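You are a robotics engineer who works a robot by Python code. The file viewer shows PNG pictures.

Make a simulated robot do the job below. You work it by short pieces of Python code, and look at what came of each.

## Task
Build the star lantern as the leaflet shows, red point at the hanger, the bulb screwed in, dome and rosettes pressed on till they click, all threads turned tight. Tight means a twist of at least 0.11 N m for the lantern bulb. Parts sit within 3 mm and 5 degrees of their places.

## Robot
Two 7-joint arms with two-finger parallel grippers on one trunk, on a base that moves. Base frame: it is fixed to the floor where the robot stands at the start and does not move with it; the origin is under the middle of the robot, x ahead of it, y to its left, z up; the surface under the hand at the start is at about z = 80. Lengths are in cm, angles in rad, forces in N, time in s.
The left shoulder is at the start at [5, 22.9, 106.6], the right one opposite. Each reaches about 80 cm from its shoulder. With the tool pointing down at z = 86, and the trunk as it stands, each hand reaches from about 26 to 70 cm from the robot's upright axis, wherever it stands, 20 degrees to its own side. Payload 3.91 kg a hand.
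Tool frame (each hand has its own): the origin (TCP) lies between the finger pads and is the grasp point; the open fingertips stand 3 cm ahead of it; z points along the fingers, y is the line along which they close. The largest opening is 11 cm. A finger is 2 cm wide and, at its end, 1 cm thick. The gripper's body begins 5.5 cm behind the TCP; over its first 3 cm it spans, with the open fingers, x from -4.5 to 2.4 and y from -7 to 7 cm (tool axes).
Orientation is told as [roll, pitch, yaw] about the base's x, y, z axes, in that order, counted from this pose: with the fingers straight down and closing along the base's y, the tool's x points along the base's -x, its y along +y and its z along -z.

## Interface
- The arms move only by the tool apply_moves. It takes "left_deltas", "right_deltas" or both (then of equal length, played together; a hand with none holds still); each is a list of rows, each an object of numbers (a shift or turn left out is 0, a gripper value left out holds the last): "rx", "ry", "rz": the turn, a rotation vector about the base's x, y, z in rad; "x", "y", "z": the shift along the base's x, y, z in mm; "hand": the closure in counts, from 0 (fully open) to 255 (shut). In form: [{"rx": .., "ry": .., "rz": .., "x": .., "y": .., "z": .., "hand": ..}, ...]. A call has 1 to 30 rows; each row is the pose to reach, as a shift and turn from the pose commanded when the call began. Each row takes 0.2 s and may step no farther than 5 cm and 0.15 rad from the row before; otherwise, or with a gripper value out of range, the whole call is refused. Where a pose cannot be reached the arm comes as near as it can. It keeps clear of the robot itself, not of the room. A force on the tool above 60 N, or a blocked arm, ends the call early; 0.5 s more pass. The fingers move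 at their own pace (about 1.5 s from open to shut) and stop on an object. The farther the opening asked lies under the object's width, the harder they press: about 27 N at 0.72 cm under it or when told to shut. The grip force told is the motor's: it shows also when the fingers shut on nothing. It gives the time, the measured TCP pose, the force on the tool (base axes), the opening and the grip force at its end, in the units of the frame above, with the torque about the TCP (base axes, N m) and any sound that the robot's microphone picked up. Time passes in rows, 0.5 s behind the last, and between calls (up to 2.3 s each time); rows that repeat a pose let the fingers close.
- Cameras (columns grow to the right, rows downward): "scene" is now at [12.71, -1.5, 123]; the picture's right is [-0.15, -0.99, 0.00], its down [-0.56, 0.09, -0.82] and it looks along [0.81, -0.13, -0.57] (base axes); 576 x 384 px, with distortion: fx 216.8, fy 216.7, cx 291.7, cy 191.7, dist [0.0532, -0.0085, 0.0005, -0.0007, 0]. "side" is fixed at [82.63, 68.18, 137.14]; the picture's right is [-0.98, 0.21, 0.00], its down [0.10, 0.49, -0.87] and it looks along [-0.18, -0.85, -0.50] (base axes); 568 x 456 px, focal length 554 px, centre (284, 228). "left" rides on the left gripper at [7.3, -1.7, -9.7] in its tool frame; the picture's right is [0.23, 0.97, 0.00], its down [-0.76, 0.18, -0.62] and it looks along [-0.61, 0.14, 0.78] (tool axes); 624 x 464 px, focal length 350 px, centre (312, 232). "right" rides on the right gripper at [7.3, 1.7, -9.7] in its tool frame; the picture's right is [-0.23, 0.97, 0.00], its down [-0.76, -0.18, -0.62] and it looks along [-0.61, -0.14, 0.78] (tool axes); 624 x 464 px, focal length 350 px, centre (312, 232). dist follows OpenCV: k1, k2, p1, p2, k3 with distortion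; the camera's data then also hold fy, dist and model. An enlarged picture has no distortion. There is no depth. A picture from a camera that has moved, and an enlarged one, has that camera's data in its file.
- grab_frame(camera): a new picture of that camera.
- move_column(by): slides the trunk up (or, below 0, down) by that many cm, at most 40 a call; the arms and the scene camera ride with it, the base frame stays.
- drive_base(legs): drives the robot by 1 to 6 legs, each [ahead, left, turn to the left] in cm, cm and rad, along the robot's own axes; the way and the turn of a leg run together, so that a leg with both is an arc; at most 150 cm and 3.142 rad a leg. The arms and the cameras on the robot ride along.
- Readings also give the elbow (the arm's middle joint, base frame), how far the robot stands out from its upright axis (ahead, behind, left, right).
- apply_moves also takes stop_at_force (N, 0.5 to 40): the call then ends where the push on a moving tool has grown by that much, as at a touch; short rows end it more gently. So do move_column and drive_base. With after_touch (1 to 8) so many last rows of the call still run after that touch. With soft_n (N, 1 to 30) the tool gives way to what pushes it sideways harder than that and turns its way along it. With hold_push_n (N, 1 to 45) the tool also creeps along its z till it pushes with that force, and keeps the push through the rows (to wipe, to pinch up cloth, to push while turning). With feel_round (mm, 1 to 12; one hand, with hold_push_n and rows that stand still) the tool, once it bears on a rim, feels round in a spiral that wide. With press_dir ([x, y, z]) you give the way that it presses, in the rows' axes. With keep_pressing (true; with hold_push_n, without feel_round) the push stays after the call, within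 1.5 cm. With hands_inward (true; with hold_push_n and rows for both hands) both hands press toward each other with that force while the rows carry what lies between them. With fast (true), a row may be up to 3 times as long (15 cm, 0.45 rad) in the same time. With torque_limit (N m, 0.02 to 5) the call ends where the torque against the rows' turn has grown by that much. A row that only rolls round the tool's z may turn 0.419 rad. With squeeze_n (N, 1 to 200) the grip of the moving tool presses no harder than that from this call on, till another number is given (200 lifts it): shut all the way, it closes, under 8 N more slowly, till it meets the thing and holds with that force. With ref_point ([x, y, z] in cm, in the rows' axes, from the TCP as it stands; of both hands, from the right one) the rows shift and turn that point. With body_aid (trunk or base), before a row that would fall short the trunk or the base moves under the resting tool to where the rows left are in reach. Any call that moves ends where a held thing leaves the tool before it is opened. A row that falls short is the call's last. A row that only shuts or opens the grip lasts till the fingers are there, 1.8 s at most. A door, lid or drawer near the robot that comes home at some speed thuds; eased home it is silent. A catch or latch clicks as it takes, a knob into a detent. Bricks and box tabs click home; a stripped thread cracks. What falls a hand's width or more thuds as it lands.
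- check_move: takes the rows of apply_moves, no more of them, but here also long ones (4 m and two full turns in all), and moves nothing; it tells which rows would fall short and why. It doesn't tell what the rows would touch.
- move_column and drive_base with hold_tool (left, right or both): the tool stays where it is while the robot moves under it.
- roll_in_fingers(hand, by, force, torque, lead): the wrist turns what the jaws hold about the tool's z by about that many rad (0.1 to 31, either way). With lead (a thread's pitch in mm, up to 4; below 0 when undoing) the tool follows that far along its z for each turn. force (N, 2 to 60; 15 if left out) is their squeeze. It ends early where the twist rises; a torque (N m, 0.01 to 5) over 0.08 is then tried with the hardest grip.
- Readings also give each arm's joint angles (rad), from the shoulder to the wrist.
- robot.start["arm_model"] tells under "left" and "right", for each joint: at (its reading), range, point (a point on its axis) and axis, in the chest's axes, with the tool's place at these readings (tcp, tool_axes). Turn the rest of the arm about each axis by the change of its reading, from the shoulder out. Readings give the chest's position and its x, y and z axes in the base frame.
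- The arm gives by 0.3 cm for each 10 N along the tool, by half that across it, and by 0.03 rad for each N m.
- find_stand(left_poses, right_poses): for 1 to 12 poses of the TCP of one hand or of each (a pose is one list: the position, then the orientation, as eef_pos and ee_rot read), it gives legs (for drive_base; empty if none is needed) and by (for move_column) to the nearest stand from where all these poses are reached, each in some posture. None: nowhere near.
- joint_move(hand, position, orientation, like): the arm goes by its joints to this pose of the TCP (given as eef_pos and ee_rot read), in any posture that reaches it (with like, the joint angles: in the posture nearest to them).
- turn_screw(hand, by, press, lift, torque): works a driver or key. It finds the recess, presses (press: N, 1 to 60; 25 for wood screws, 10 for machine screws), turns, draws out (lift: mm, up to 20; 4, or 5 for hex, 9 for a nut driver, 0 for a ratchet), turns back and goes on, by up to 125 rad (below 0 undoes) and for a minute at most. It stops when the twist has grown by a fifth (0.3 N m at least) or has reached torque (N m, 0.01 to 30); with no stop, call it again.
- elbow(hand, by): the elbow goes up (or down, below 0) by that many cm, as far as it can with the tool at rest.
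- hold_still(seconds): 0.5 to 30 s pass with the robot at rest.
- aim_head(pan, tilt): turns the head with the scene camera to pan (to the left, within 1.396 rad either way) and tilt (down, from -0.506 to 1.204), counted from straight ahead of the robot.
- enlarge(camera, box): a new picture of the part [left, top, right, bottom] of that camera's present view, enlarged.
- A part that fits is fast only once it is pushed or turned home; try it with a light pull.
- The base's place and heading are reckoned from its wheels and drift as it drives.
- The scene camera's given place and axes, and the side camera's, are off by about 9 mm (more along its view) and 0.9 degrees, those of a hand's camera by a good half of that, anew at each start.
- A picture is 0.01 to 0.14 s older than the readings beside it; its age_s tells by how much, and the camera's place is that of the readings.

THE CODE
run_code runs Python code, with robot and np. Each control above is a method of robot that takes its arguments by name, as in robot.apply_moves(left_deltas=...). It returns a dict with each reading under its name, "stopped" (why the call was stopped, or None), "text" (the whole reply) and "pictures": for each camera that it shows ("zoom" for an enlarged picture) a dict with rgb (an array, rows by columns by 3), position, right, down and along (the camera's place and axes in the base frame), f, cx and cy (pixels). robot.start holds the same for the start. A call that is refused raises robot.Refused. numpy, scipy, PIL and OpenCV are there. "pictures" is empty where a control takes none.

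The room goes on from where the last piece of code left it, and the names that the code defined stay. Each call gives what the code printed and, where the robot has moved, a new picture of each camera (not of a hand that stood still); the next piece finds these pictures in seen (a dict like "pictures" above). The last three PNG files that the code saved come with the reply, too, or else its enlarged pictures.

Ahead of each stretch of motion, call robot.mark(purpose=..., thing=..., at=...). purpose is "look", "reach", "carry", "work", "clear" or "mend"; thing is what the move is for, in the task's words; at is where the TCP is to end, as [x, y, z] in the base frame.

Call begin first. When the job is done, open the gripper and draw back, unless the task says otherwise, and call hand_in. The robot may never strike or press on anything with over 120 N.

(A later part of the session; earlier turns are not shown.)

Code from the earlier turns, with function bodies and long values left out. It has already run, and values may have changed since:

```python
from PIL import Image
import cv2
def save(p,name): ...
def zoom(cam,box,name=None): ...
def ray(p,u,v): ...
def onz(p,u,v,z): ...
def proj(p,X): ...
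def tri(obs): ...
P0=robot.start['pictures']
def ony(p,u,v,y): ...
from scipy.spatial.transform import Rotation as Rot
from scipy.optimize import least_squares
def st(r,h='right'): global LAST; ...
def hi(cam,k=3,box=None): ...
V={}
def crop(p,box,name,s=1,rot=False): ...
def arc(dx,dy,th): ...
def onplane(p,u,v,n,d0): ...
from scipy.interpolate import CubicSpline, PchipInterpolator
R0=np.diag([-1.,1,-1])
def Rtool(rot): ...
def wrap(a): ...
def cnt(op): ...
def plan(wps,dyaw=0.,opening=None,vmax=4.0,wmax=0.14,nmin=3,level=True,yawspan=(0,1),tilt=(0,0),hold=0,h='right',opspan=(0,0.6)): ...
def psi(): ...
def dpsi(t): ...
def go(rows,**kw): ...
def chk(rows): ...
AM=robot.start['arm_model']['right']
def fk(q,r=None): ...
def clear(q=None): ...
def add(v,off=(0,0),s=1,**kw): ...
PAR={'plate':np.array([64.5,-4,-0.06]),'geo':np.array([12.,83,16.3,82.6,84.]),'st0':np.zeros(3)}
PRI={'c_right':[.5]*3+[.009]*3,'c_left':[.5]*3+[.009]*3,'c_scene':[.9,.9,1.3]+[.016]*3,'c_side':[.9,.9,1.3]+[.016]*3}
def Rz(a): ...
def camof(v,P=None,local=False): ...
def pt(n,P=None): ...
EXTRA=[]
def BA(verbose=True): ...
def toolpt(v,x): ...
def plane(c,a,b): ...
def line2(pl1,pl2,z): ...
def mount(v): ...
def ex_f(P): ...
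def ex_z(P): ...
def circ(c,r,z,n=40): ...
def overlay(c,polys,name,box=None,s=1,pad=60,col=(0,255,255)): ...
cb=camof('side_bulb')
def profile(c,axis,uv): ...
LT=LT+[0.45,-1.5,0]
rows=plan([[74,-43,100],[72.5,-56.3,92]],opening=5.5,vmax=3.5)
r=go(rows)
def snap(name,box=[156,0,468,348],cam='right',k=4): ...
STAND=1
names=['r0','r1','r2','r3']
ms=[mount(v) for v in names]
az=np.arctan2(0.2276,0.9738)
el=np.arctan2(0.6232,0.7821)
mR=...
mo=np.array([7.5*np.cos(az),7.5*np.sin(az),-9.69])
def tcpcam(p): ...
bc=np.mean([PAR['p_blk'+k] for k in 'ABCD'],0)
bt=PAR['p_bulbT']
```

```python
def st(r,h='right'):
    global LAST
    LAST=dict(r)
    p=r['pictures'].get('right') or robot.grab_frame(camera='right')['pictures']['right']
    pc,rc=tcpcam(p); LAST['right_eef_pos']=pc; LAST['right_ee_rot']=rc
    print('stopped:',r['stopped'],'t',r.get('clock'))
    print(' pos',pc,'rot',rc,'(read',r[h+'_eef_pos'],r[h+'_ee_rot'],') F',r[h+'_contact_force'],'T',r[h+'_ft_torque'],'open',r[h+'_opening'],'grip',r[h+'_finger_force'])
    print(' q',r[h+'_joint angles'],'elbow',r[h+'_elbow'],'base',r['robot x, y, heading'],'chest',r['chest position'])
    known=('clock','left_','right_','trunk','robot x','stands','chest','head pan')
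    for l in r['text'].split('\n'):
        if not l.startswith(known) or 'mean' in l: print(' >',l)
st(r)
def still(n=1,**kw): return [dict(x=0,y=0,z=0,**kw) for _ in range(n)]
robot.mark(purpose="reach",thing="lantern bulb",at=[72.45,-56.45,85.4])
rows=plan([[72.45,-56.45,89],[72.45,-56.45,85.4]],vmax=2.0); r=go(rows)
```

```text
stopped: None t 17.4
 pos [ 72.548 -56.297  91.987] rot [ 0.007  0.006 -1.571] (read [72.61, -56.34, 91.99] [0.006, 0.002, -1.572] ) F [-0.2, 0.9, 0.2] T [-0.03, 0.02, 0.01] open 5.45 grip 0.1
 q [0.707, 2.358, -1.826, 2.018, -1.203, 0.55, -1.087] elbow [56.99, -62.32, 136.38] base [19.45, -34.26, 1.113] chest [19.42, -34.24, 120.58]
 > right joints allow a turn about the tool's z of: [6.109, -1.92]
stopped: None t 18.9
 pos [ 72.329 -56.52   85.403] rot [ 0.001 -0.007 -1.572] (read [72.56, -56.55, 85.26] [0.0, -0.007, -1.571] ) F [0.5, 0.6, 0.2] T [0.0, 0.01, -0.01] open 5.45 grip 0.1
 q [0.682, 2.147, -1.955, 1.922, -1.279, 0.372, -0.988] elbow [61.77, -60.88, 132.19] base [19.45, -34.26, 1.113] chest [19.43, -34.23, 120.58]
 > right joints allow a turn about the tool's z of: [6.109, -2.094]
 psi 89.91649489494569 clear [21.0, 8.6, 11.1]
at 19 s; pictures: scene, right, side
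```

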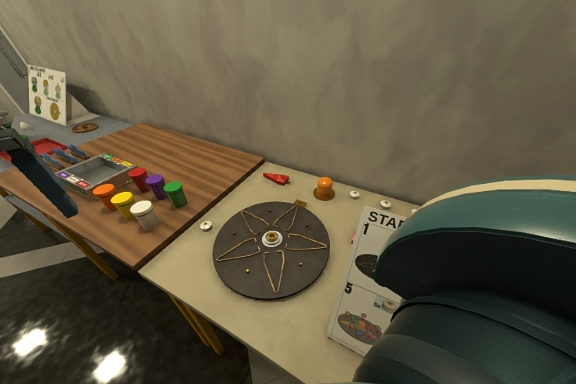

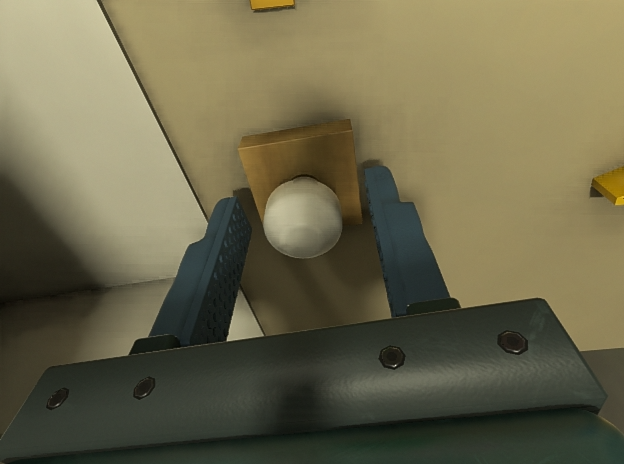

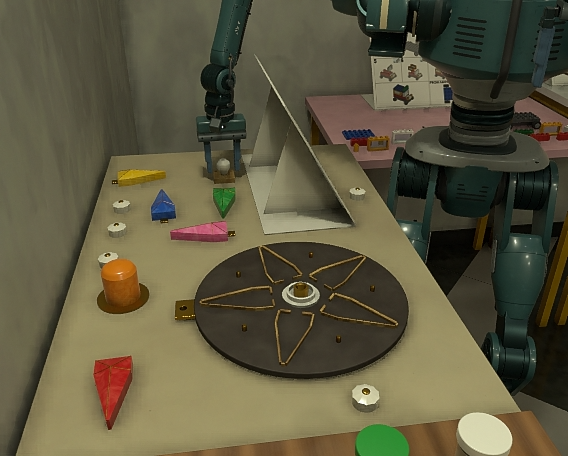

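```python
snap('r4'); crop(V['r4'],(880,420,1560,1100),'a.png',s=1.5)
```

```text
r4 mount [ 7.303  1.706 -9.689] [0. 0. 0.]
at 19 s; pictures: a.png
```

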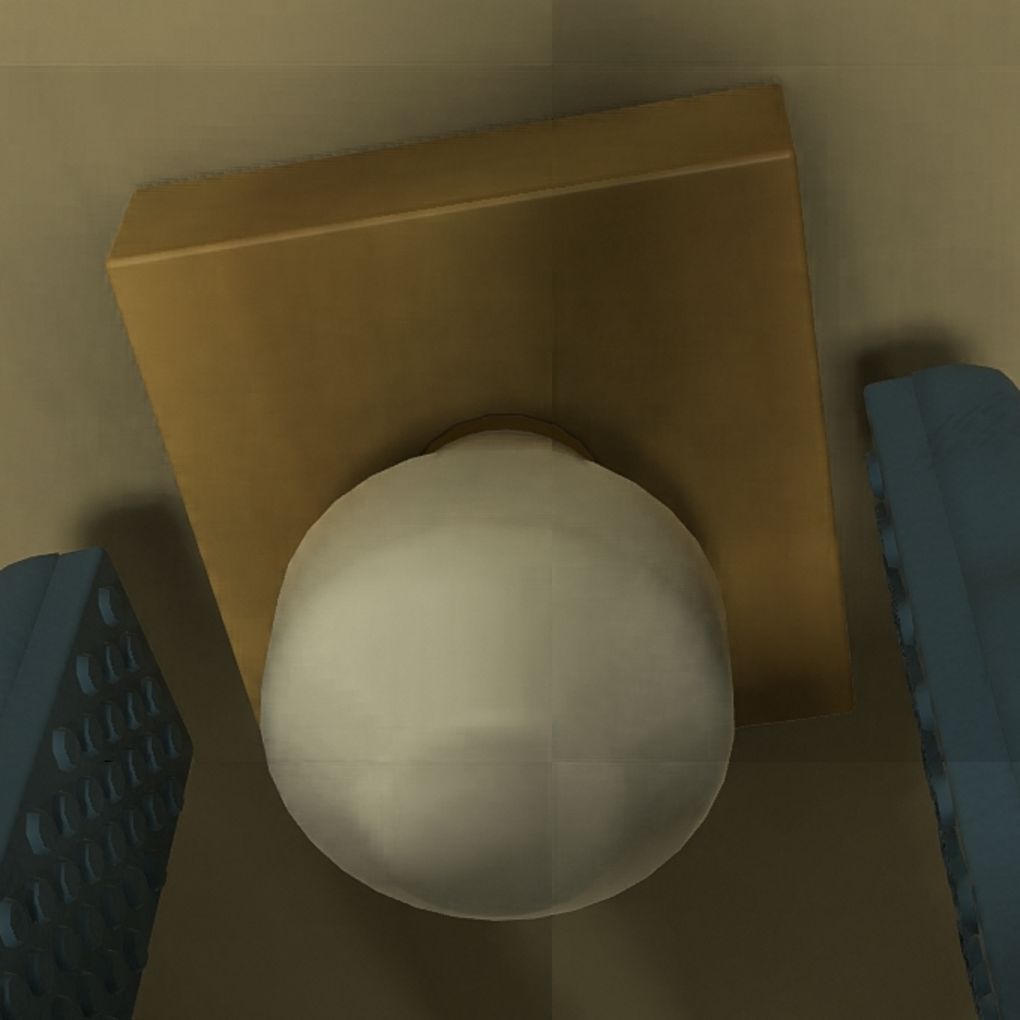

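```python
add('r4',(880,420),1.5,blkA=(106,265),blkB=(795,152),blkC=(855,713),blkA0=(135,188),blkB0=(780,83))
BA(False)
bc=np.mean([PAR['p_blk'+k] for k in 'ABCD'],0); print(bc,[ (v,PAR['n_'+v][:3],PAR['n_'+v][3:]*1000) for v in ('r1','r2','r3','r4')],PAR['p_blkA0'],ex_f(PAR)*2.5,PAR['fing'])
overlay(camof('r4'),[circ(bc,1.6,bc[2]+2.9),circ(bc,1.6,bc[2]+1.9),circ(bc,.73,bc[2]+3.87)],'a.png',s=2)
def intool(v,X):
    c=camof(v); t=camof('tool',local=True)
    Rc=np.stack([c['right'],c['down'],c['along']],1); Rt=np.stack([t['right'],t['down'],t['along']],1)
    return (np.array(X)-c['position'])@Rc@Rt.T+t['position']
print(intool('r4',bc+[0,0,2.4]))
```

```text
plate [65.6273, -5.0948, -0.0733] +- [0.071 0.07  0.002]
geo [12.143, 82.4572, 16.3568, 82.1119, 83.4938] +- [0.034 0.15  0.045 0.151 0.152]
st0 [0.7871, -1.4417, -0.0072] +- [0.135 0.106 0.002]
c_right [0.5086, -0.7693, -0.8397, -0.0021, -0.0123, 0.001] +- [0.029 0.052 0.113 0.001 0.002 0.002]
side_plate rms 0.81 [('sock', [0.5, 2.3])]
[ 72.393 -56.499  81.299] [('r1', array([-0.017, -0.012, -0.006]), array([-0.25 ,  0.067,  0.484])), ('r2', array([ 0.008, -0.015,  0.033]), array([-0.749, -0.31 , -0.574])), ('r3', array([-0.064,  0.002, -0.018]), array([-0.034,  0.334, -0.411])), ('r4', array([ 0.079,  0.025, -0.024]), array([ 0.278, -0.235,  0.324]))] [ 70.113 -53.834  80.091] [-1.598 -0.912  2.269  4.852  0.666  1.795 -1.372 -5.561] [0.009 0.041 0.009]
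a.png box [992, 662, 1432, 1091] scale 2
[ 0.006 -0.02   1.674]
at 19 s; pictures: a.png
```

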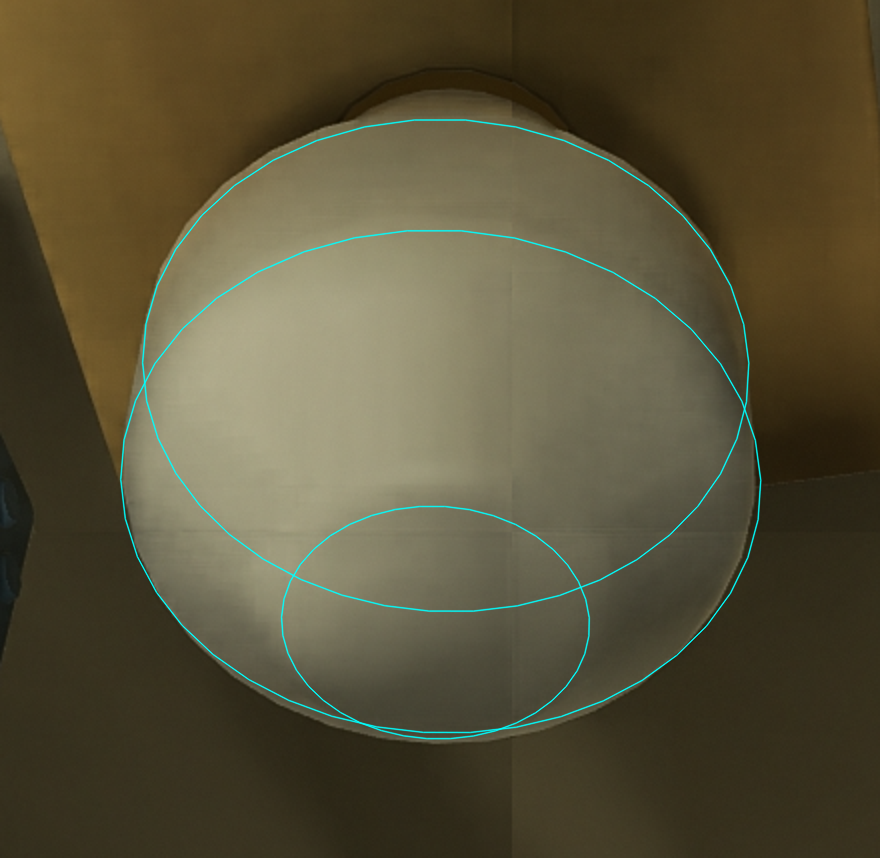

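```python
r=go(still(1,hand=255),squeeze_n=12)
robot.mark(purpose="carry",thing="lantern bulb",at=[65.6,-5.1,88.5])
p=LAST['right_eef_pos']
if 2.7<r['right_opening']<3.4:
    r=go(plan([p+[0,0,4.5]],vmax=1.8,level=False))
    snap('r5'); crop(V['r5'],(880,420,1560,1100),'a.png',s=1.5); zb=zoom('side',[195,125,255,190],'b.png'); V['side_b2']=dict(zb,cam='side',stand=0)
```

```text
stopped: None t 20.6
 pos [ 72.321 -56.534  85.404] rot [ 0.001 -0.008 -1.572] (read [72.55, -56.57, 85.26] [0.0, -0.007, -1.571] ) F [0.2, -0.9, 0.4] T [-0.02, -0.03, 0.0] open 3.05 grip 10.5
 q [0.682, 2.147, -1.955, 1.922, -1.279, 0.37, -0.988] elbow [61.77, -60.88, 132.19] base [19.45, -34.26, 1.113] chest [19.43, -34.23, 120.58]
 > left_mean force: [-0.04, 0.25, 0.2]
 > right_mean force: [0.12, -0.07, 0.15]
 > right joints allow a turn about the tool's z of: [6.109, -2.094]
 psi 89.9207205867646 clear [21.0, 8.6, 11.1]
stopped: None t 21.9
 pos [ 72.317 -56.504  89.768] rot [-0.001 -0.006 -1.571] (read [72.3, -56.48, 89.78] [0.0, -0.007, -1.571] ) F [-0.1, 0.1, 0.0] T [0.01, 0.03, -0.05] open 3.05 grip 10.1
 q [0.702, 2.295, -1.866, 1.993, -1.241, 0.503, -1.049] elbow [58.84, -62.05, 134.83] base [19.45, -34.26, 1.113] chest [19.44, -34.23, 120.52]
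 > right joints allow a turn about the tool's z of: [6.109, -1.92]
 psi 90.0034738195255 clear [22.7, 9.7, 10.6]
r5 mount [ 7.303  1.707 -9.689] [ 0.  0. -0.]
at 22 s; pictures: scene, right, side, a.png, b.png
```

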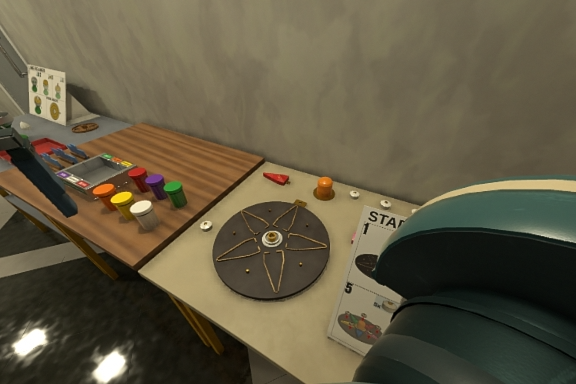

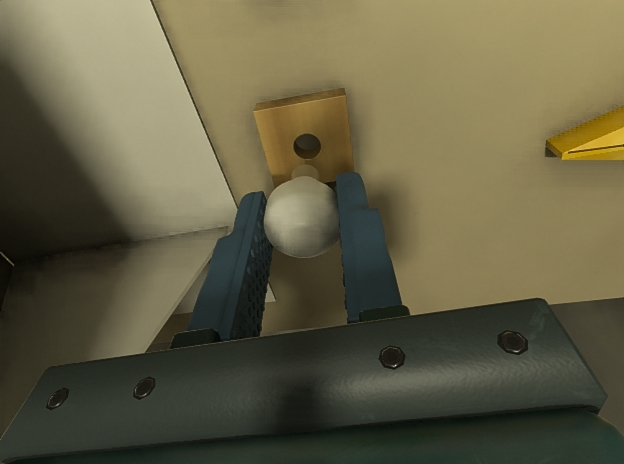

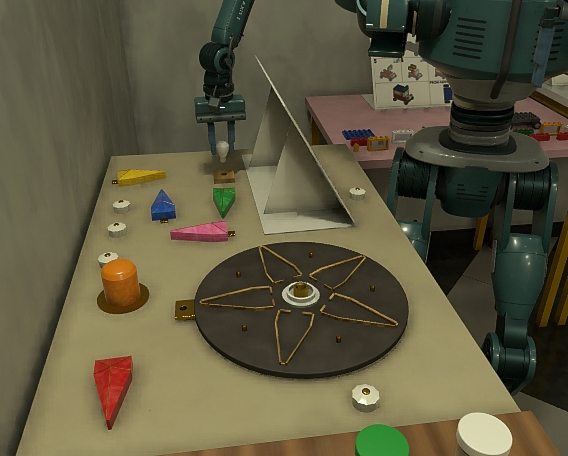

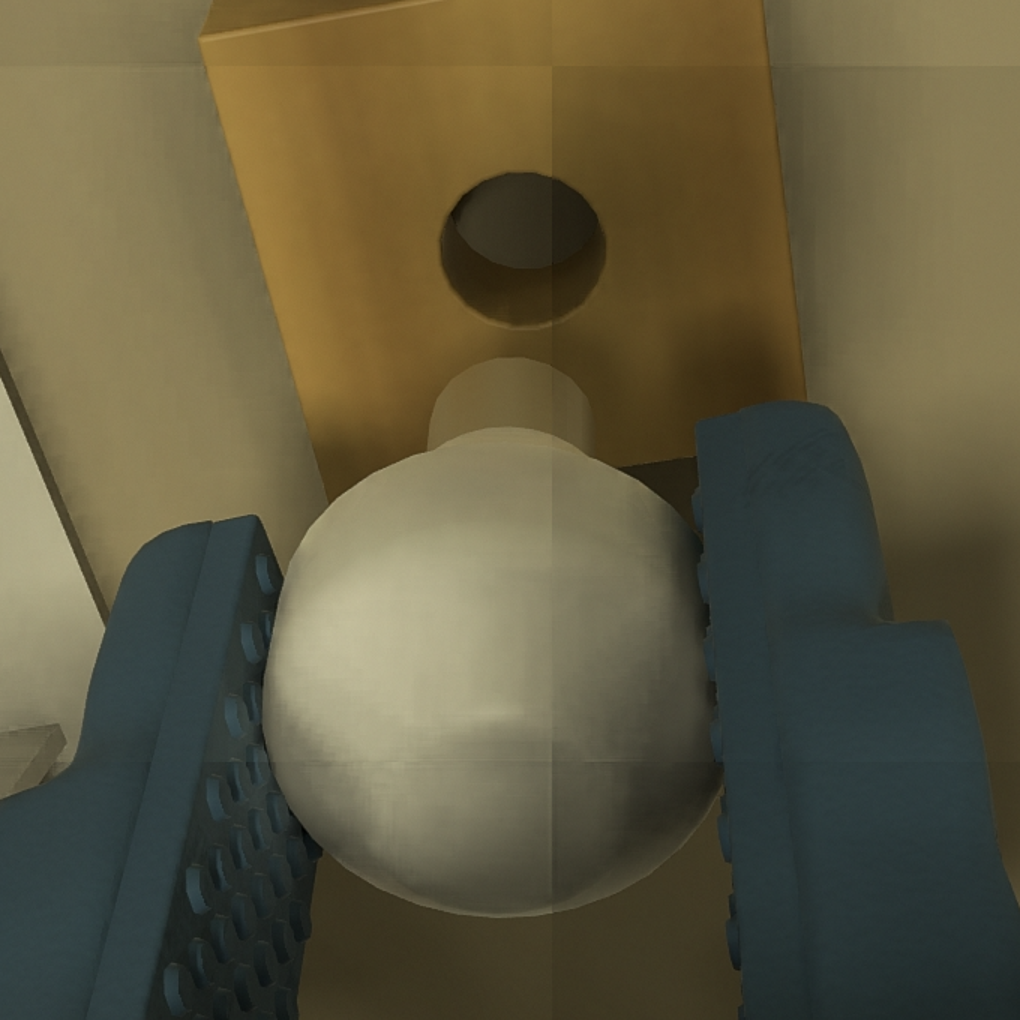

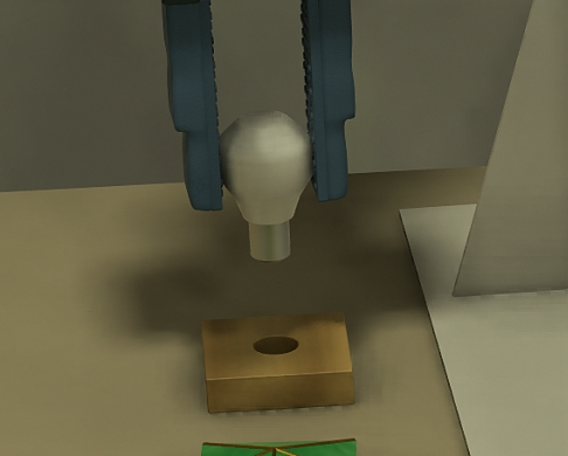

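```python
add('r5',(880,420),1.5,blkA=(198,38))
robot.mark(purpose="carry",thing="lantern bulb",at=[65.63,-5.1,88.5])
rows=plan([[74.5,-44,96],[74.5,-26,97.5],[69,-11,95],[65.63,-5.1,90.2]],vmax=4); chk(rows); r=go(rows)
snap('r6',[0,0,624,348]); crop(V['r6'],(880,420,1560,1100),'a.png',s=1.5); zb=zoom('side',[265,235,345,315],'b.png'); V['side_b3']=dict(zb,cam='side',stand=0)
crop(V['r6'],(0,0,2496,1400),'c.png',s=.5)
```

```text
18 rows: every row is in reach
stopped: stopped in row 17 (right hand): the arm was blocked (upper arm on something outside); the commanded pose is now the measured one t 26.6
 pos [68.    -8.082 93.497] rot [ 0.008 -0.003 -1.582] (read [68.18, -8.14, 93.6] [0.01, -0.003, -1.584] ) F [0.5, -0.7, -0.1] T [0.01, -0.03, 0.02] open 3.05 grip 10.2
 q [0.768, 0.948, -0.759, 1.772, -1.988, 1.759, 0.154] elbow [70.47, -37.57, 107.65] base [19.45, -34.27, 1.113] chest [19.35, -34.04, 120.57]
 > right joints allow a turn about the tool's z of: [2.967, -3.142]
 > the right upper arm leant on something, up to 64 N
 > hardest press of base, trunk or arm so far: 62 N
 > stops so far: 1
 > stopped in row 17 (right hand): the arm was blocked (upper arm on something outside); the commanded pose is now the measured one
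 psi 89.35788455635684 clear [3.1, 6.7, 20.8]
r6 mount [ 7.304  1.706 -9.69 ] [-0.  0.  0.]
at 27 s; hardest press of base, trunk or arm so far: 62 N; pictures: scene, right, side, a.png, b.png, c.png
```

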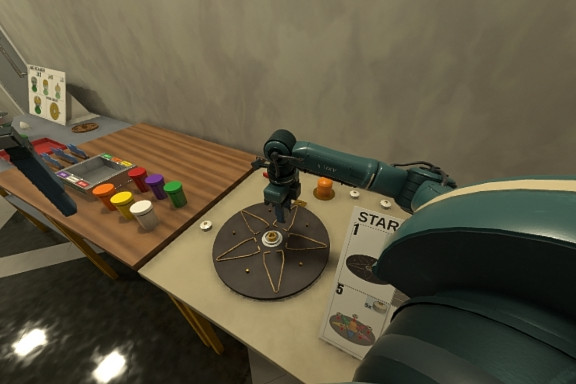

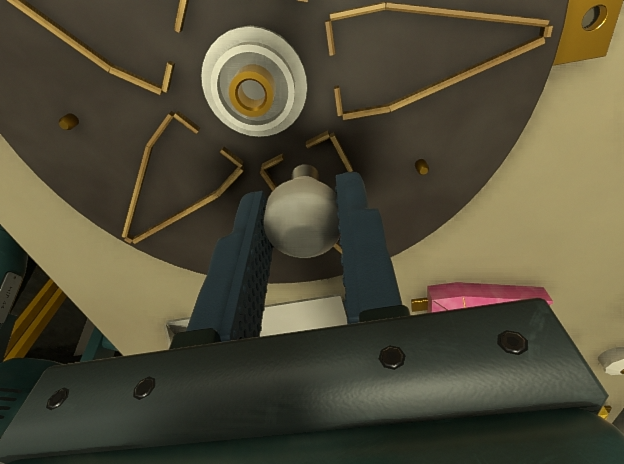

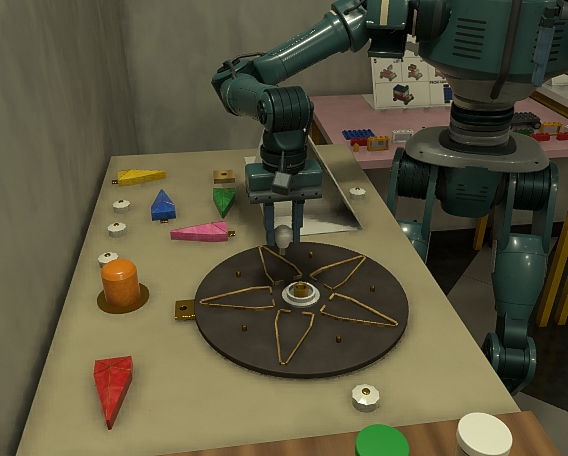

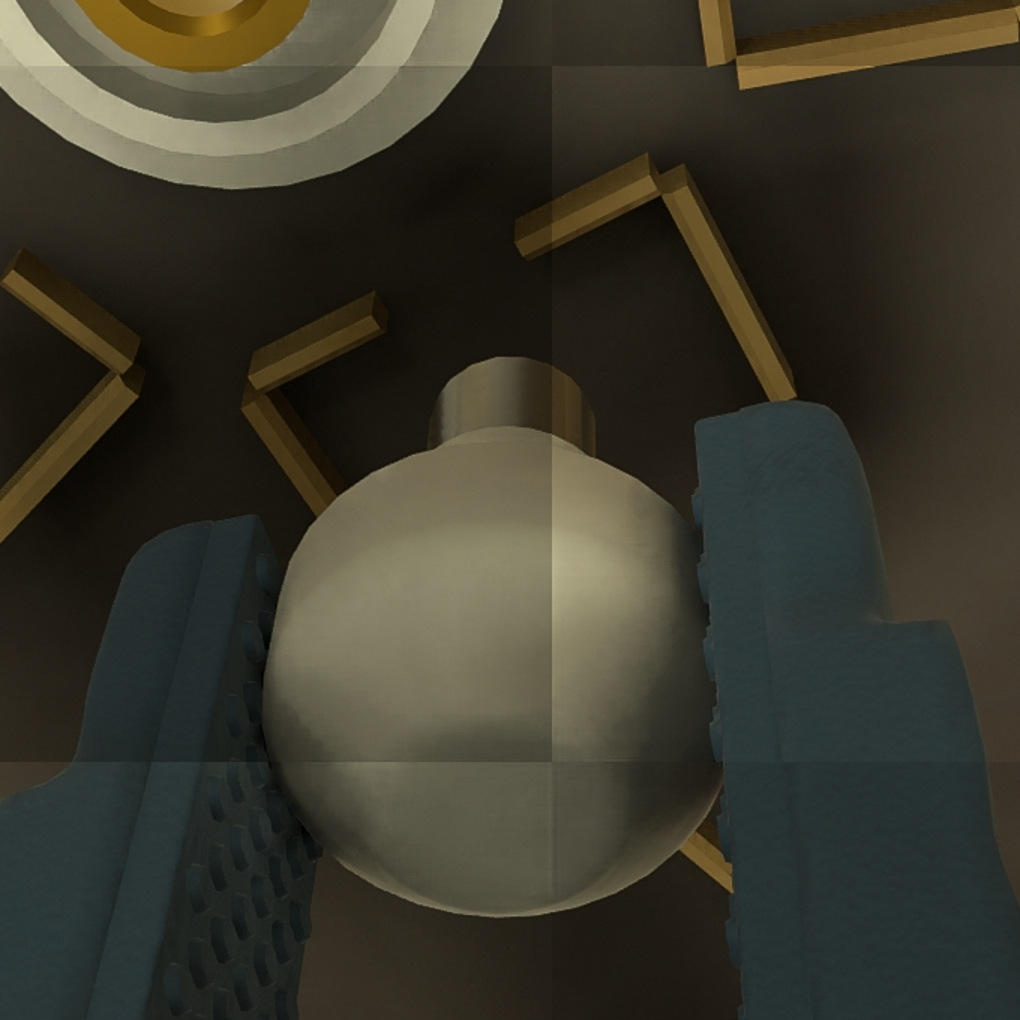

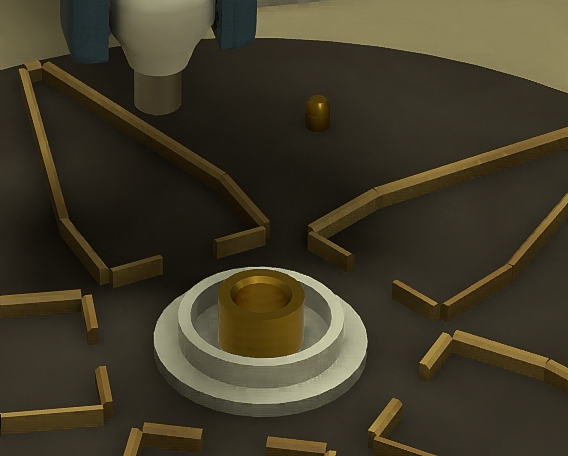

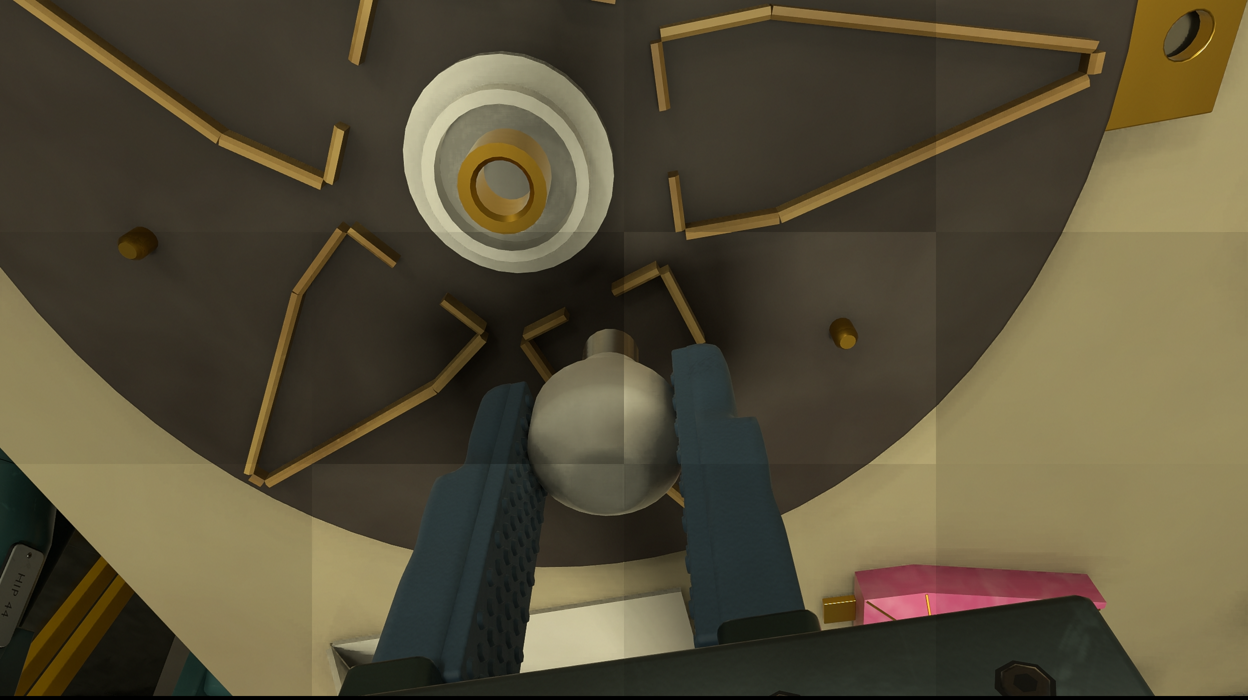

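```python
robot.mark(purpose="mend",thing="elbow off the leaflet",at=[68.0,-8.1,93.5])
r=robot.elbow(hand='right',by=22); st(r); print(clear())
```

```text
stopped: None t 29.2
 pos [68.054 -8.022 93.638] rot [ 0.008 -0.003 -1.583] (read [68.22, -7.98, 93.43] [0.01, -0.003, -1.584] ) F [0.7, 0.1, -0.5] T [-0.02, -0.02, -0.04] open 3.05 grip 10.0
 q [2.075, 0.867, -2.548, 1.77, -1.33, 0.969, 0.225] elbow [71.34, -32.83, 129.09] base [19.45, -34.26, 1.113] chest [19.34, -34.02, 120.62]
 > hardest press of base, trunk or arm so far: 62 N
 > stops so far: 1
[18.1, 16.5, 20.8]
at 29 s; hardest press of base, trunk or arm so far: 62 N; pictures: scene, side
```

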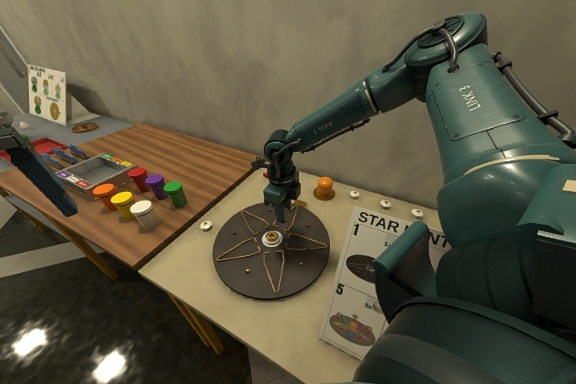

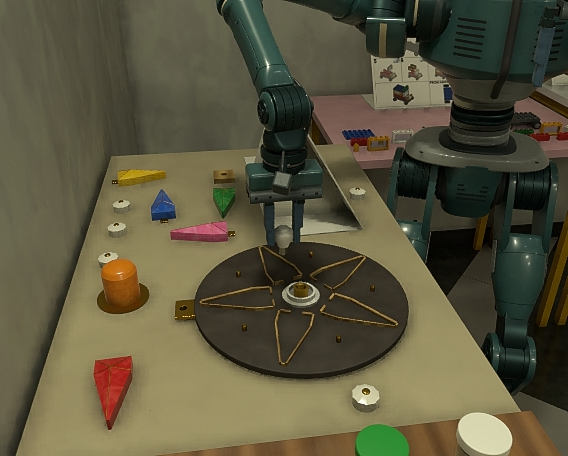

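```python
snap('side1',[142,114,426,342],cam='side'); snap('s2',[144,96,432,384],cam='scene')
c0=camof('side0'); c1=camof('side1')
crop(V['side0'],(950,560,1500,980),'a.png',s=1.5); crop(V['side1'],(950,560,1500,980),'b.png',s=1.5)
QLO=np.array(AM['range'])[:,0];QHI=np.array(AM['range'])[:,1]
_pt=np.array(AM['point']);_ax=np.array(AM['axis']);_ax/=np.linalg.norm(_ax,axis=1)[:,None];_at=np.array(AM['at'])
def fkj(q,r=None):
    r=r or LAST
    Rm=np.array(r['chest axes']).T;t=np.array(r['chest position'],float);pts=[];axs=[]
    for i in range(7):
        pts.append(Rm@_pt[i]+t);axs.append(Rm@_ax[i])
        Ri=cv2.Rodrigues(_ax[i]*(q[i]-_at[i]))[0]
        t=t+Rm@(_pt[i]-Ri@_pt[i]);Rm=Rm@Ri
    p=Rm@np.array(AM['tcp'])+t; pts=np.array(pts);axs=np.array(axs)
    J=np.vstack([np.cross(axs,p-pts).T/100,axs.T])
    return p,Rm@np.array(AM['tool_axes']).T,J,pts
def ikstep(q,p,Rt,W=None,it=12,r=None,qref=None,k=0):
    q=np.array(q,float); W=np.ones(7) if W is None else np.array(W)
    for i in range(it):
        pc,Rc,J,_=fkj(q,r); e=np.r_[(p-pc)/100,cv2.Rodrigues(Rt@Rc.T)[0].ravel()]
        Jw=J*W; Ji=W[:,None]*Jw.T@np.linalg.inv(Jw@Jw.T+1e-5*np.eye(6))
        dq=Ji@e
        if k and i==0: dq+=k*(np.eye(7)-Ji@J)@(qref-q)
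        q=np.clip(q+dq*min(1,.2/max(np.abs(dq).max(),1e-9)),QLO,QHI)
        if np.abs(dq).max()<1e-5: break
    return q
HIST=[([-0.278, 2.283, 0.66, 1.812, -0.841, 1.644, -2.532],[-0.017, 2.288, -0.143, 1.901, -0.901, 1.236, -0.293],[[74,-21,113]],np.radians(90-243.8)),
([-0.017, 2.288, -0.143, 1.901, -0.901, 1.236, -0.293],[0.707, 2.358, -1.826, 2.018, -1.203, 0.55, -1.087],[[74,-43,100],[72.5,-56.3,92]],0),
([0.707, 2.358, -1.826, 2.018, -1.203, 0.55, -1.087],[0.682, 2.147, -1.955, 1.922, -1.279, 0.372, -0.988],[[72.4,-56.5,85.3]],0),
([0.682, 2.147, -1.955, 1.922, -1.279, 0.372, -0.988],[0.702, 2.295, -1.866, 1.993, -1.241, 0.503, -1.049],[[72.35,-56.5,89.7]],0),
([0.702, 2.295, -1.866, 1.993, -1.241, 0.503, -1.049],[0.768, 0.948, -0.759, 1.772, -1.988, 1.759, 0.154],[[74.5,-44,96],[74.5,-26,97.5],[69,-11,95],[68,-8.1,93.5]],0)]
def simh(h,ret=False,**kw):
    q=np.array(h[0]); p0,Rr,_,_=fkj(q); P=np.vstack([p0]+h[2]); d=np.r_[0,np.cumsum(np.linalg.norm(np.diff(P,axis=0),axis=1))]
    sp=PchipInterpolator(d/d[-1],P); n=int(max(d[-1]/1.5,abs(h[3])/.06,8)); tr=[]
    for s in np.linspace(0,1,n+1)[1:]:
        q=ikstep(q,sp(s),Rz(h[3]*s)@Rr,**kw); tr.append(q)
    return tr if ret else q
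for h in HIST:
    q=simh(h); print(q,np.array(h[1]),fkj(q)[3][3],fkj(h[1])[3][3])
```

```text
[-0.025  2.342 -0.179  1.903 -0.855  1.19  -0.33 ] [-0.017  2.288 -0.143  1.901 -0.901  1.236 -0.293] [ 63.363 -47.317 141.926] [ 64.248 -47.947 140.755]
[ 0.716  2.359 -1.822  2.011 -1.197  0.577 -1.097] [ 0.707  2.358 -1.826  2.018 -1.203  0.55  -1.087] [ 56.806 -62.369 135.852] [ 56.883 -62.243 135.965]
[ 0.713  2.158 -1.973  1.92  -1.279  0.373 -1.001] [ 0.682  2.147 -1.955  1.922 -1.279  0.372 -0.988] [ 61.4  -61.18 131.95] [ 61.803 -60.748 132.07 ]
[ 0.688  2.289 -1.867  1.989 -1.227  0.492 -1.058] [ 0.702  2.295 -1.866  1.993 -1.241  0.503 -1.049] [ 58.662 -61.693 134.912] [ 58.424 -61.91  134.848]
[ 0.671  0.879 -0.604  1.771 -2.062  1.845  0.098] [ 0.768  0.948 -0.759  1.772 -1.988  1.759  0.154] [ 69.108 -37.188 105.476] [ 70.322 -37.492 107.825]
at 29 s; hardest press of base, trunk or arm so far: 62 N; pictures: a.png, b.png
```

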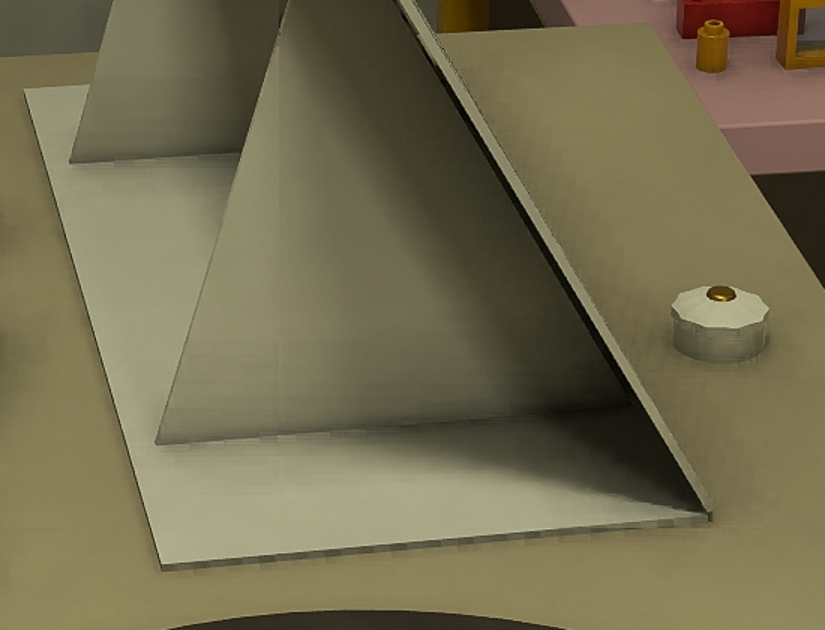

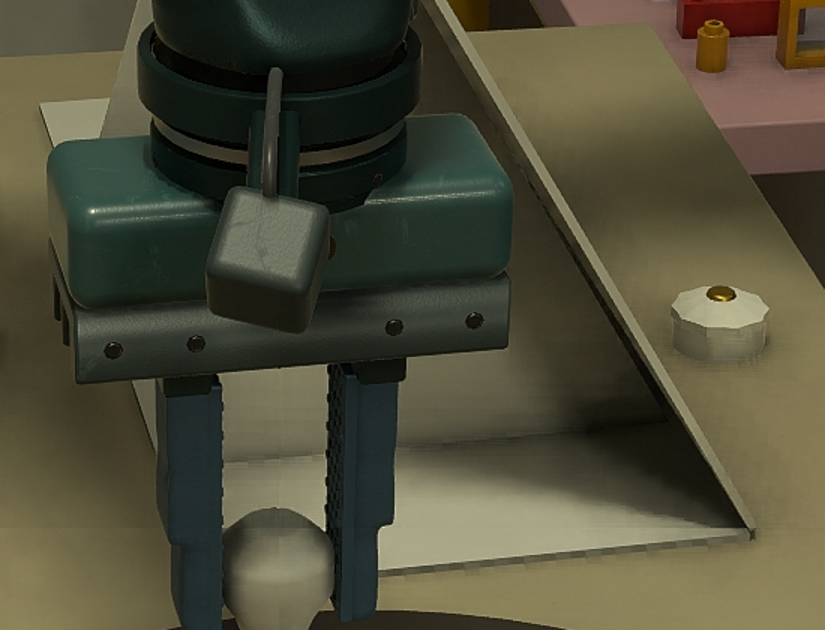

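```python
f=lambda u,v:onz(c0,950+u/1.5,560+v/1.5,80.2)
a0,a1,b0,b1=f(712,517),f(754,535),f(24,89),f(39,103); print(a0,a1,a1-a0,b0,b1,b1-b0)
da=np.arctan2(*(a1-b1)[1::-1])-np.arctan2(*(a0-b0)[1::-1]); print(np.degrees(da))
LT=(LT-a0)@Rz(da).T+a1; print(LT)
LB=np.array([a1,a1+LT[1]-LT[0]]); LK=np.array([b1+LT[0]-LT[1],b1])
uu,vv=np.meshgrid(np.linspace(0,1,28),np.linspace(0,1,20)); uu=uu.ravel()[:,None];vv=vv.ravel()[:,None]
LEAF=(LB[0]+(LB[1]-LB[0])*uu)+(LT[0]-LB[0])*vv
LEAF=np.vstack([LEAF]+[np.linspace(LK[0]+(LK[1]-LK[0])*t,LB[0]+(LB[1]-LB[0])*t+(LT[0]-LB[0])*.72,14) for t in (.2,.8)])
from scipy.spatial import cKDTree
LTREE=cKDTree(LEAF)
HANDPTS=np.array([[x,y,z] for x in (-4.8,2.6) for y in (-7,-3.5,0,3.5,7) for z in (-5.5,-9,-12)]+[[x,y,z] for x in (6,10.5) for y in (-.5,4.5) for z in (-8.5,-13)]+[[0,y,z] for y in (-5,5) for z in (3,0,-3)],float)
def gaps(q):
    p,Rt,_,P=fkj(q)
    up=LTREE.query(np.linspace(P[1],P[3],20))[0].min()-6.5
    fo=LTREE.query(np.linspace(P[3],P[5],20))[0].min()-5
    wr=LTREE.query(np.linspace(P[5],P[6],4))[0].min()-5.5
    H=p+HANDPTS@Rt.T
    ha=LTREE.query(H)[0].min()
    wall=(WALLX+0.068*(H[:,1]+24)-H[:,0]).min()
    return np.array([up,fo,wr,ha,wall])
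WALLX=102.
def pred(rows,q=None,show=True):
    q=np.array(LAST['right_joint angles'] if q is None else q,float); p0,Rr,_,_=fkj(q); G=[];Q=[];pv=np.zeros(6);err=0
    for row in rows:
        v=np.array([row.get(k,0) for k in ('x','y','z','rx','ry','rz')],float)
        Ra,Rb=Rot.from_rotvec(pv[3:]),Rot.from_rotvec(v[3:])
        for s in (.5,1):
            pp=p0+(pv[:3]*(1-s)+v[:3]*s)/10; RR=(Rot.from_rotvec((Rb*Ra.inv()).as_rotvec()*s)*Ra).as_matrix()@Rr
            q=ikstep(q,pp,RR); G.append(gaps(q)); Q.append(q); err=max(err,np.linalg.norm(fkj(q)[0]-pp))
        pv=v
    Q=np.array(Q);G=np.array(G); m=np.minimum(Q-QLO,QHI-Q).min(0)
    if show: print('pred n',len(rows),'gaps(up,fore,wrist,hand,wall)',G.min(0).round(1),'q',q.round(2),'elbow',fkj(q)[3][3].round(1),'limit margin',m.round(2),'err %.2f'%err,'maxdq %.2f'%np.abs(np.diff(Q,axis=0)).max())
    return G.min(0),q
def go(rows,mingap=2.5,**kw):
    g,q=pred(rows)
    assert g[:4].min()>mingap,'too near the leaflet'
    r=robot.apply_moves(right_deltas=rows,**kw); st(r); print(' psi %.1f'%psi(),'gaps',gaps(LAST['right_joint angles']).round(1)); return r
add('r6',s=.5,sock=(502,188),peg2=(130.5,249),peg4=(847.5,340.5),T0=(1098,63),T3=(255,482))
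BA(False); print(PAR['n_r6'])
cr=camof('r2'); print('far table edge',onz(cr,1150+1250,30,80),onz(cr,1150+997,925,80))
cr=camof('r6',local=True); print(onz(cr,1004,376,83.49))
pred(plan([[65.63,-5.1,90.0]]))
```

```text
[ 48.444 -27.666  80.2  ] [ 47.436 -26.193  80.2  ] [-1.008  1.473  0.   ] [ 66.144 -70.39   80.2  ] [ 65.728 -68.674  80.2  ] [-0.417  1.716  0.   ]
0.792202612694745
[[ 62.047 -26.425 107.9  ]
 [ 61.005 -66.843 107.9  ]]
plate [65.6224, -5.0374, -0.0742] +- [0.051 0.058 0.002]
geo [12.1768, 82.2584, 16.4119, 81.9412, 83.2848] +- [0.026 0.124 0.034 0.125 0.126]
st0 [0.6412, -1.4232, -0.0066] +- [0.113 0.097 0.002]
c_right [0.5283, -0.7505, -0.8109, -0.0008, -0.0134, 0.0018] +- [0.026 0.051 0.108 0.001 0.001 0.001]
r6 rms 1.29 [('peg2', [-2.9, 0.1])]
side_plate rms 0.85 [('sock', [0.5, 2.7])]
[-0.005 -0.053  0.043  0.001  0.    -0.001]
far table edge [103.398 -23.957  80.   ] [101.477 -53.667  80.   ]
[65.683 -4.916 83.49 ]
pred n 3 gaps(up,fore,wrist,hand,wall) [10.7 10.5 14.2 14.1 28.1] q [ 1.94  0.74 -2.51  1.69 -1.32  0.88  0.29] elbow [ 70.1 -28.1 127.6] limit margin [0.91 1.14 0.02 0.75 1.53 1.05 2.72] err 0.00 maxdq 0.04
at 29 s; hardest press of base, trunk or arm so far: 62 N; pictures: none, as the robot has not moved
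```

```python
WALLX=103.4
robot.mark(purpose="carry",thing="lantern bulb",at=[65.65,-4.97,88.3])
r=go(plan([[65.8,-5.15,91.2],[65.65,-4.97,89.6]],vmax=2.2))
snap('r7',[0,0,624,348]); crop(V['r7'],(950,350,1500,900),'a.png',s=1.8); zb=zoom('side',[275,255,327,310],'b.png'); V['side_b3']=dict(zb,cam='side',stand=0)
zb=zoom('scene',[254,218,290,250],'c.png'); V['sc_b3']=dict(zb,cam='scene',stand=1)
```

```text
pred n 5 gaps(up,fore,wrist,hand,wall) [10.5 10.4 14.2 14.1 29.4] q [ 1.92  0.73 -2.51  1.68 -1.32  0.88  0.29] elbow [ 70.  -27.8 127.4] limit margin [0.9  1.13 0.02 0.75 1.53 1.04 2.72] err 0.00 maxdq 0.03
stopped: None t 30.7
 pos [65.717 -4.904 89.543] rot [ 0.004  0.002 -1.585] (read [65.91, -4.97, 89.49] [0.004, 0.0, -1.582] ) F [-0.5, -0.5, -0.8] T [-0.03, 0.01, -0.01] open 3.05 grip 10.3
 q [1.773, 0.843, -2.26, 1.679, -1.485, 1.026, 0.321] elbow [71.6, -30.33, 123.78] base [19.45, -34.26, 1.113] chest [19.39, -34.19, 120.6]
 > right joints allow a turn about the tool's z of: [2.618, -3.316]
 > hardest press of base, trunk or arm so far: 62 N
 > stops so far: 1
 psi 89.2 gaps [ 8.2  8.5 16.2 16.6 31.7]
r7 mount [ 7.303  1.707 -9.69 ] [ 0. -0. -0.]
at 31 s; hardest press of base, trunk or arm so far: 62 N; pictures: scene, right, side, a.png, b.png, c.png
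```

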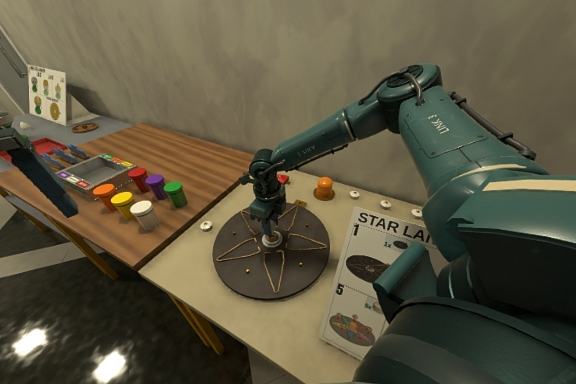

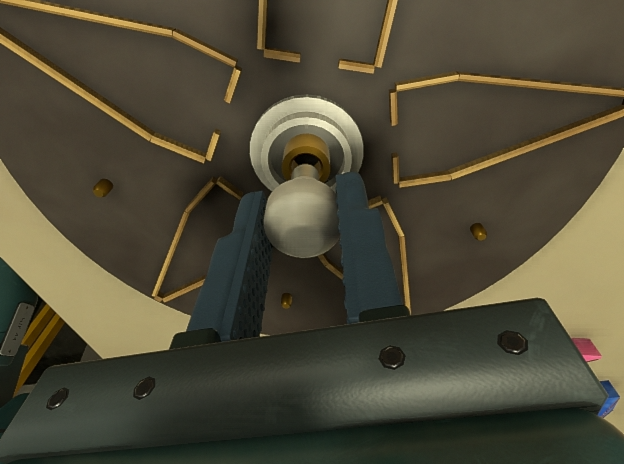

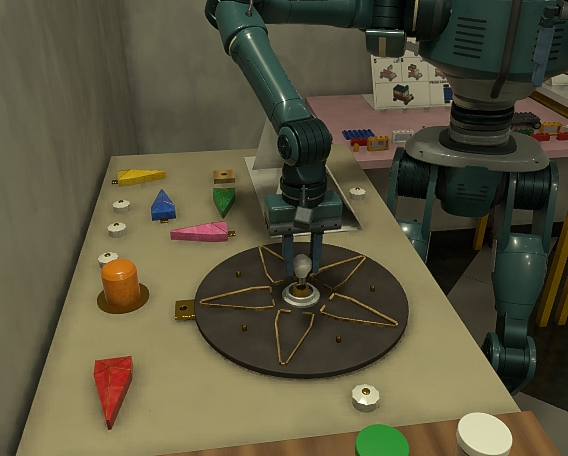

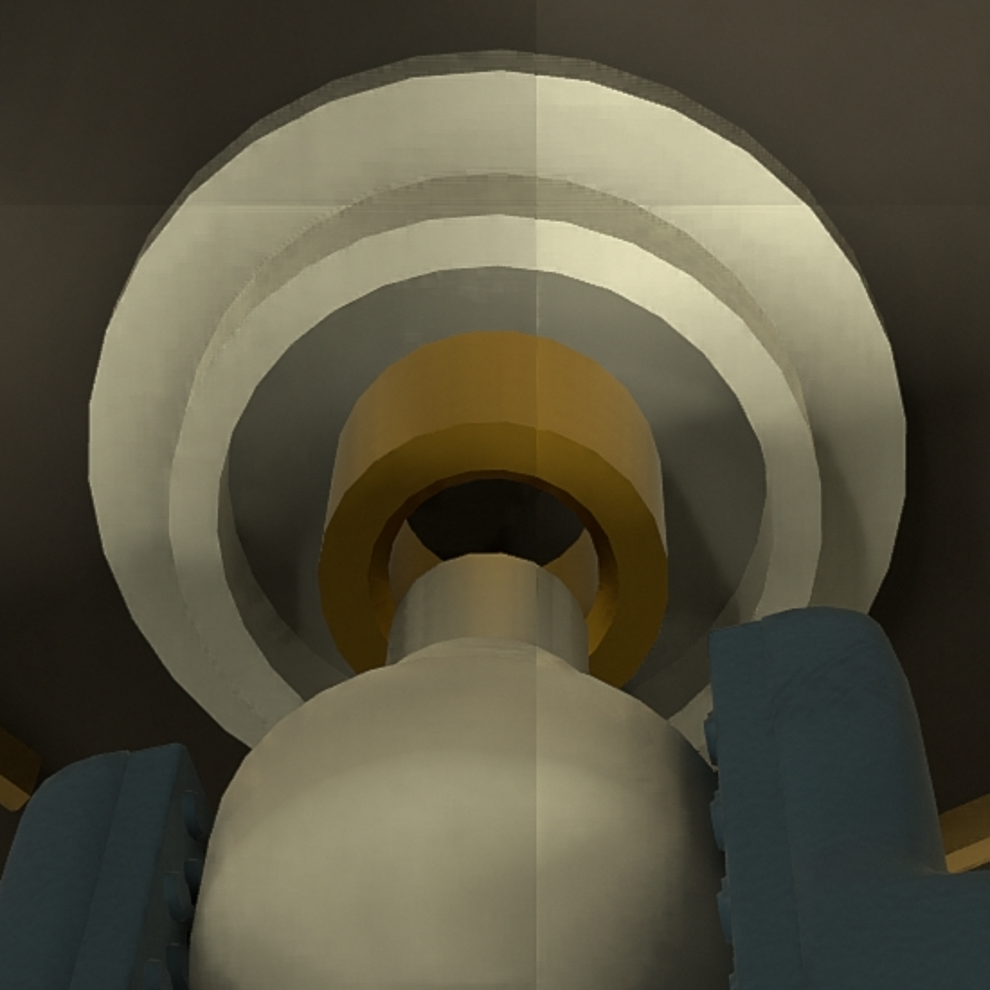

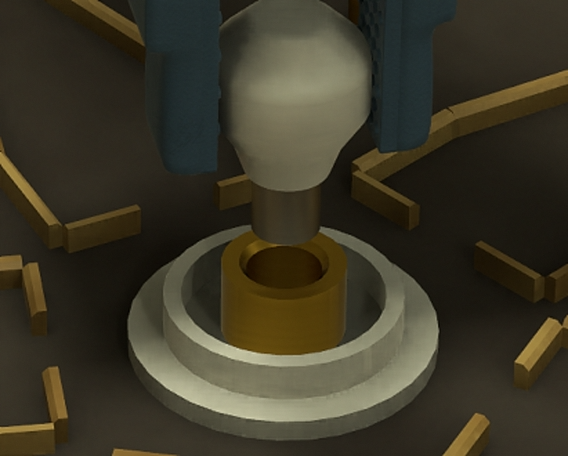

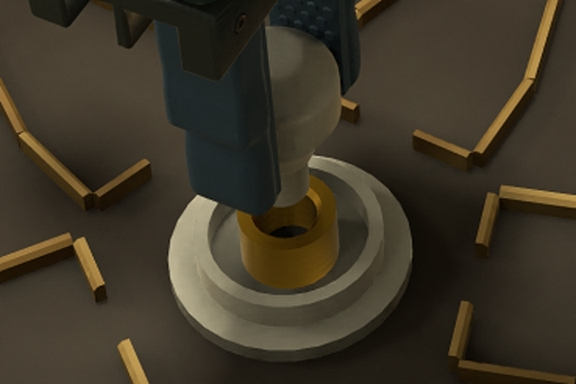

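```python
def fitcirc(c,uvs,z,off=(0,0),s=1,r=None):
    X=np.array([onz(c,off[0]+u/s,off[1]+v/s,z)[:2] for u,v in uvs])
    o=least_squares(lambda p:np.linalg.norm(X-p[:2],axis=1)-(p[2] if r is None else r),np.r_[X.mean(0),1]); return o.x,np.abs(o.fun).max()
cr=camof('r7',local=True); zs=PAR['geo'][4]
so=fitcirc(cr,[(495,422),(320,575),(667,575),(352,665),(625,685),(345,490),(640,492)],zs,(950,350),1.8); print('socket',so)
tp=LAST['right_eef_pos']; zb_=tp[2]-5.4
bo=fitcirc(cr,[(492,552),(392,630),(588,625),(440,565),(545,568)],zb_,(950,350),1.8); print('bulb base',bo, toolpt('r7',[0,0,5.4]))
cs=camof('side_b3');cc=camof('sc_b3')
A=tri([(cs,284,262),(cc,287.5,208)]);Bb=tri([(cs,286,226),(cc,282,186)]); print(A,Bb,Bb[0]-A[0])
```

```text
socket (array([65.709, -4.981,  1.249]), np.float64(0.016174652787553923))
bulb base (array([65.706, -4.964,  0.682]), np.float64(0.005265912477717571)) [65.737 -4.896 84.143]
(array([65.687, -4.902, 83.436]), [0.03802421532366618, 0.03802421532366954]) (array([65.653, -4.847, 84.324]), [0.014440802133818284, 0.014440802133812885]) [-0.034  0.055  0.888]
at 31 s; hardest press of base, trunk or arm so far: 62 N; pictures: none, as the robot has not moved
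```

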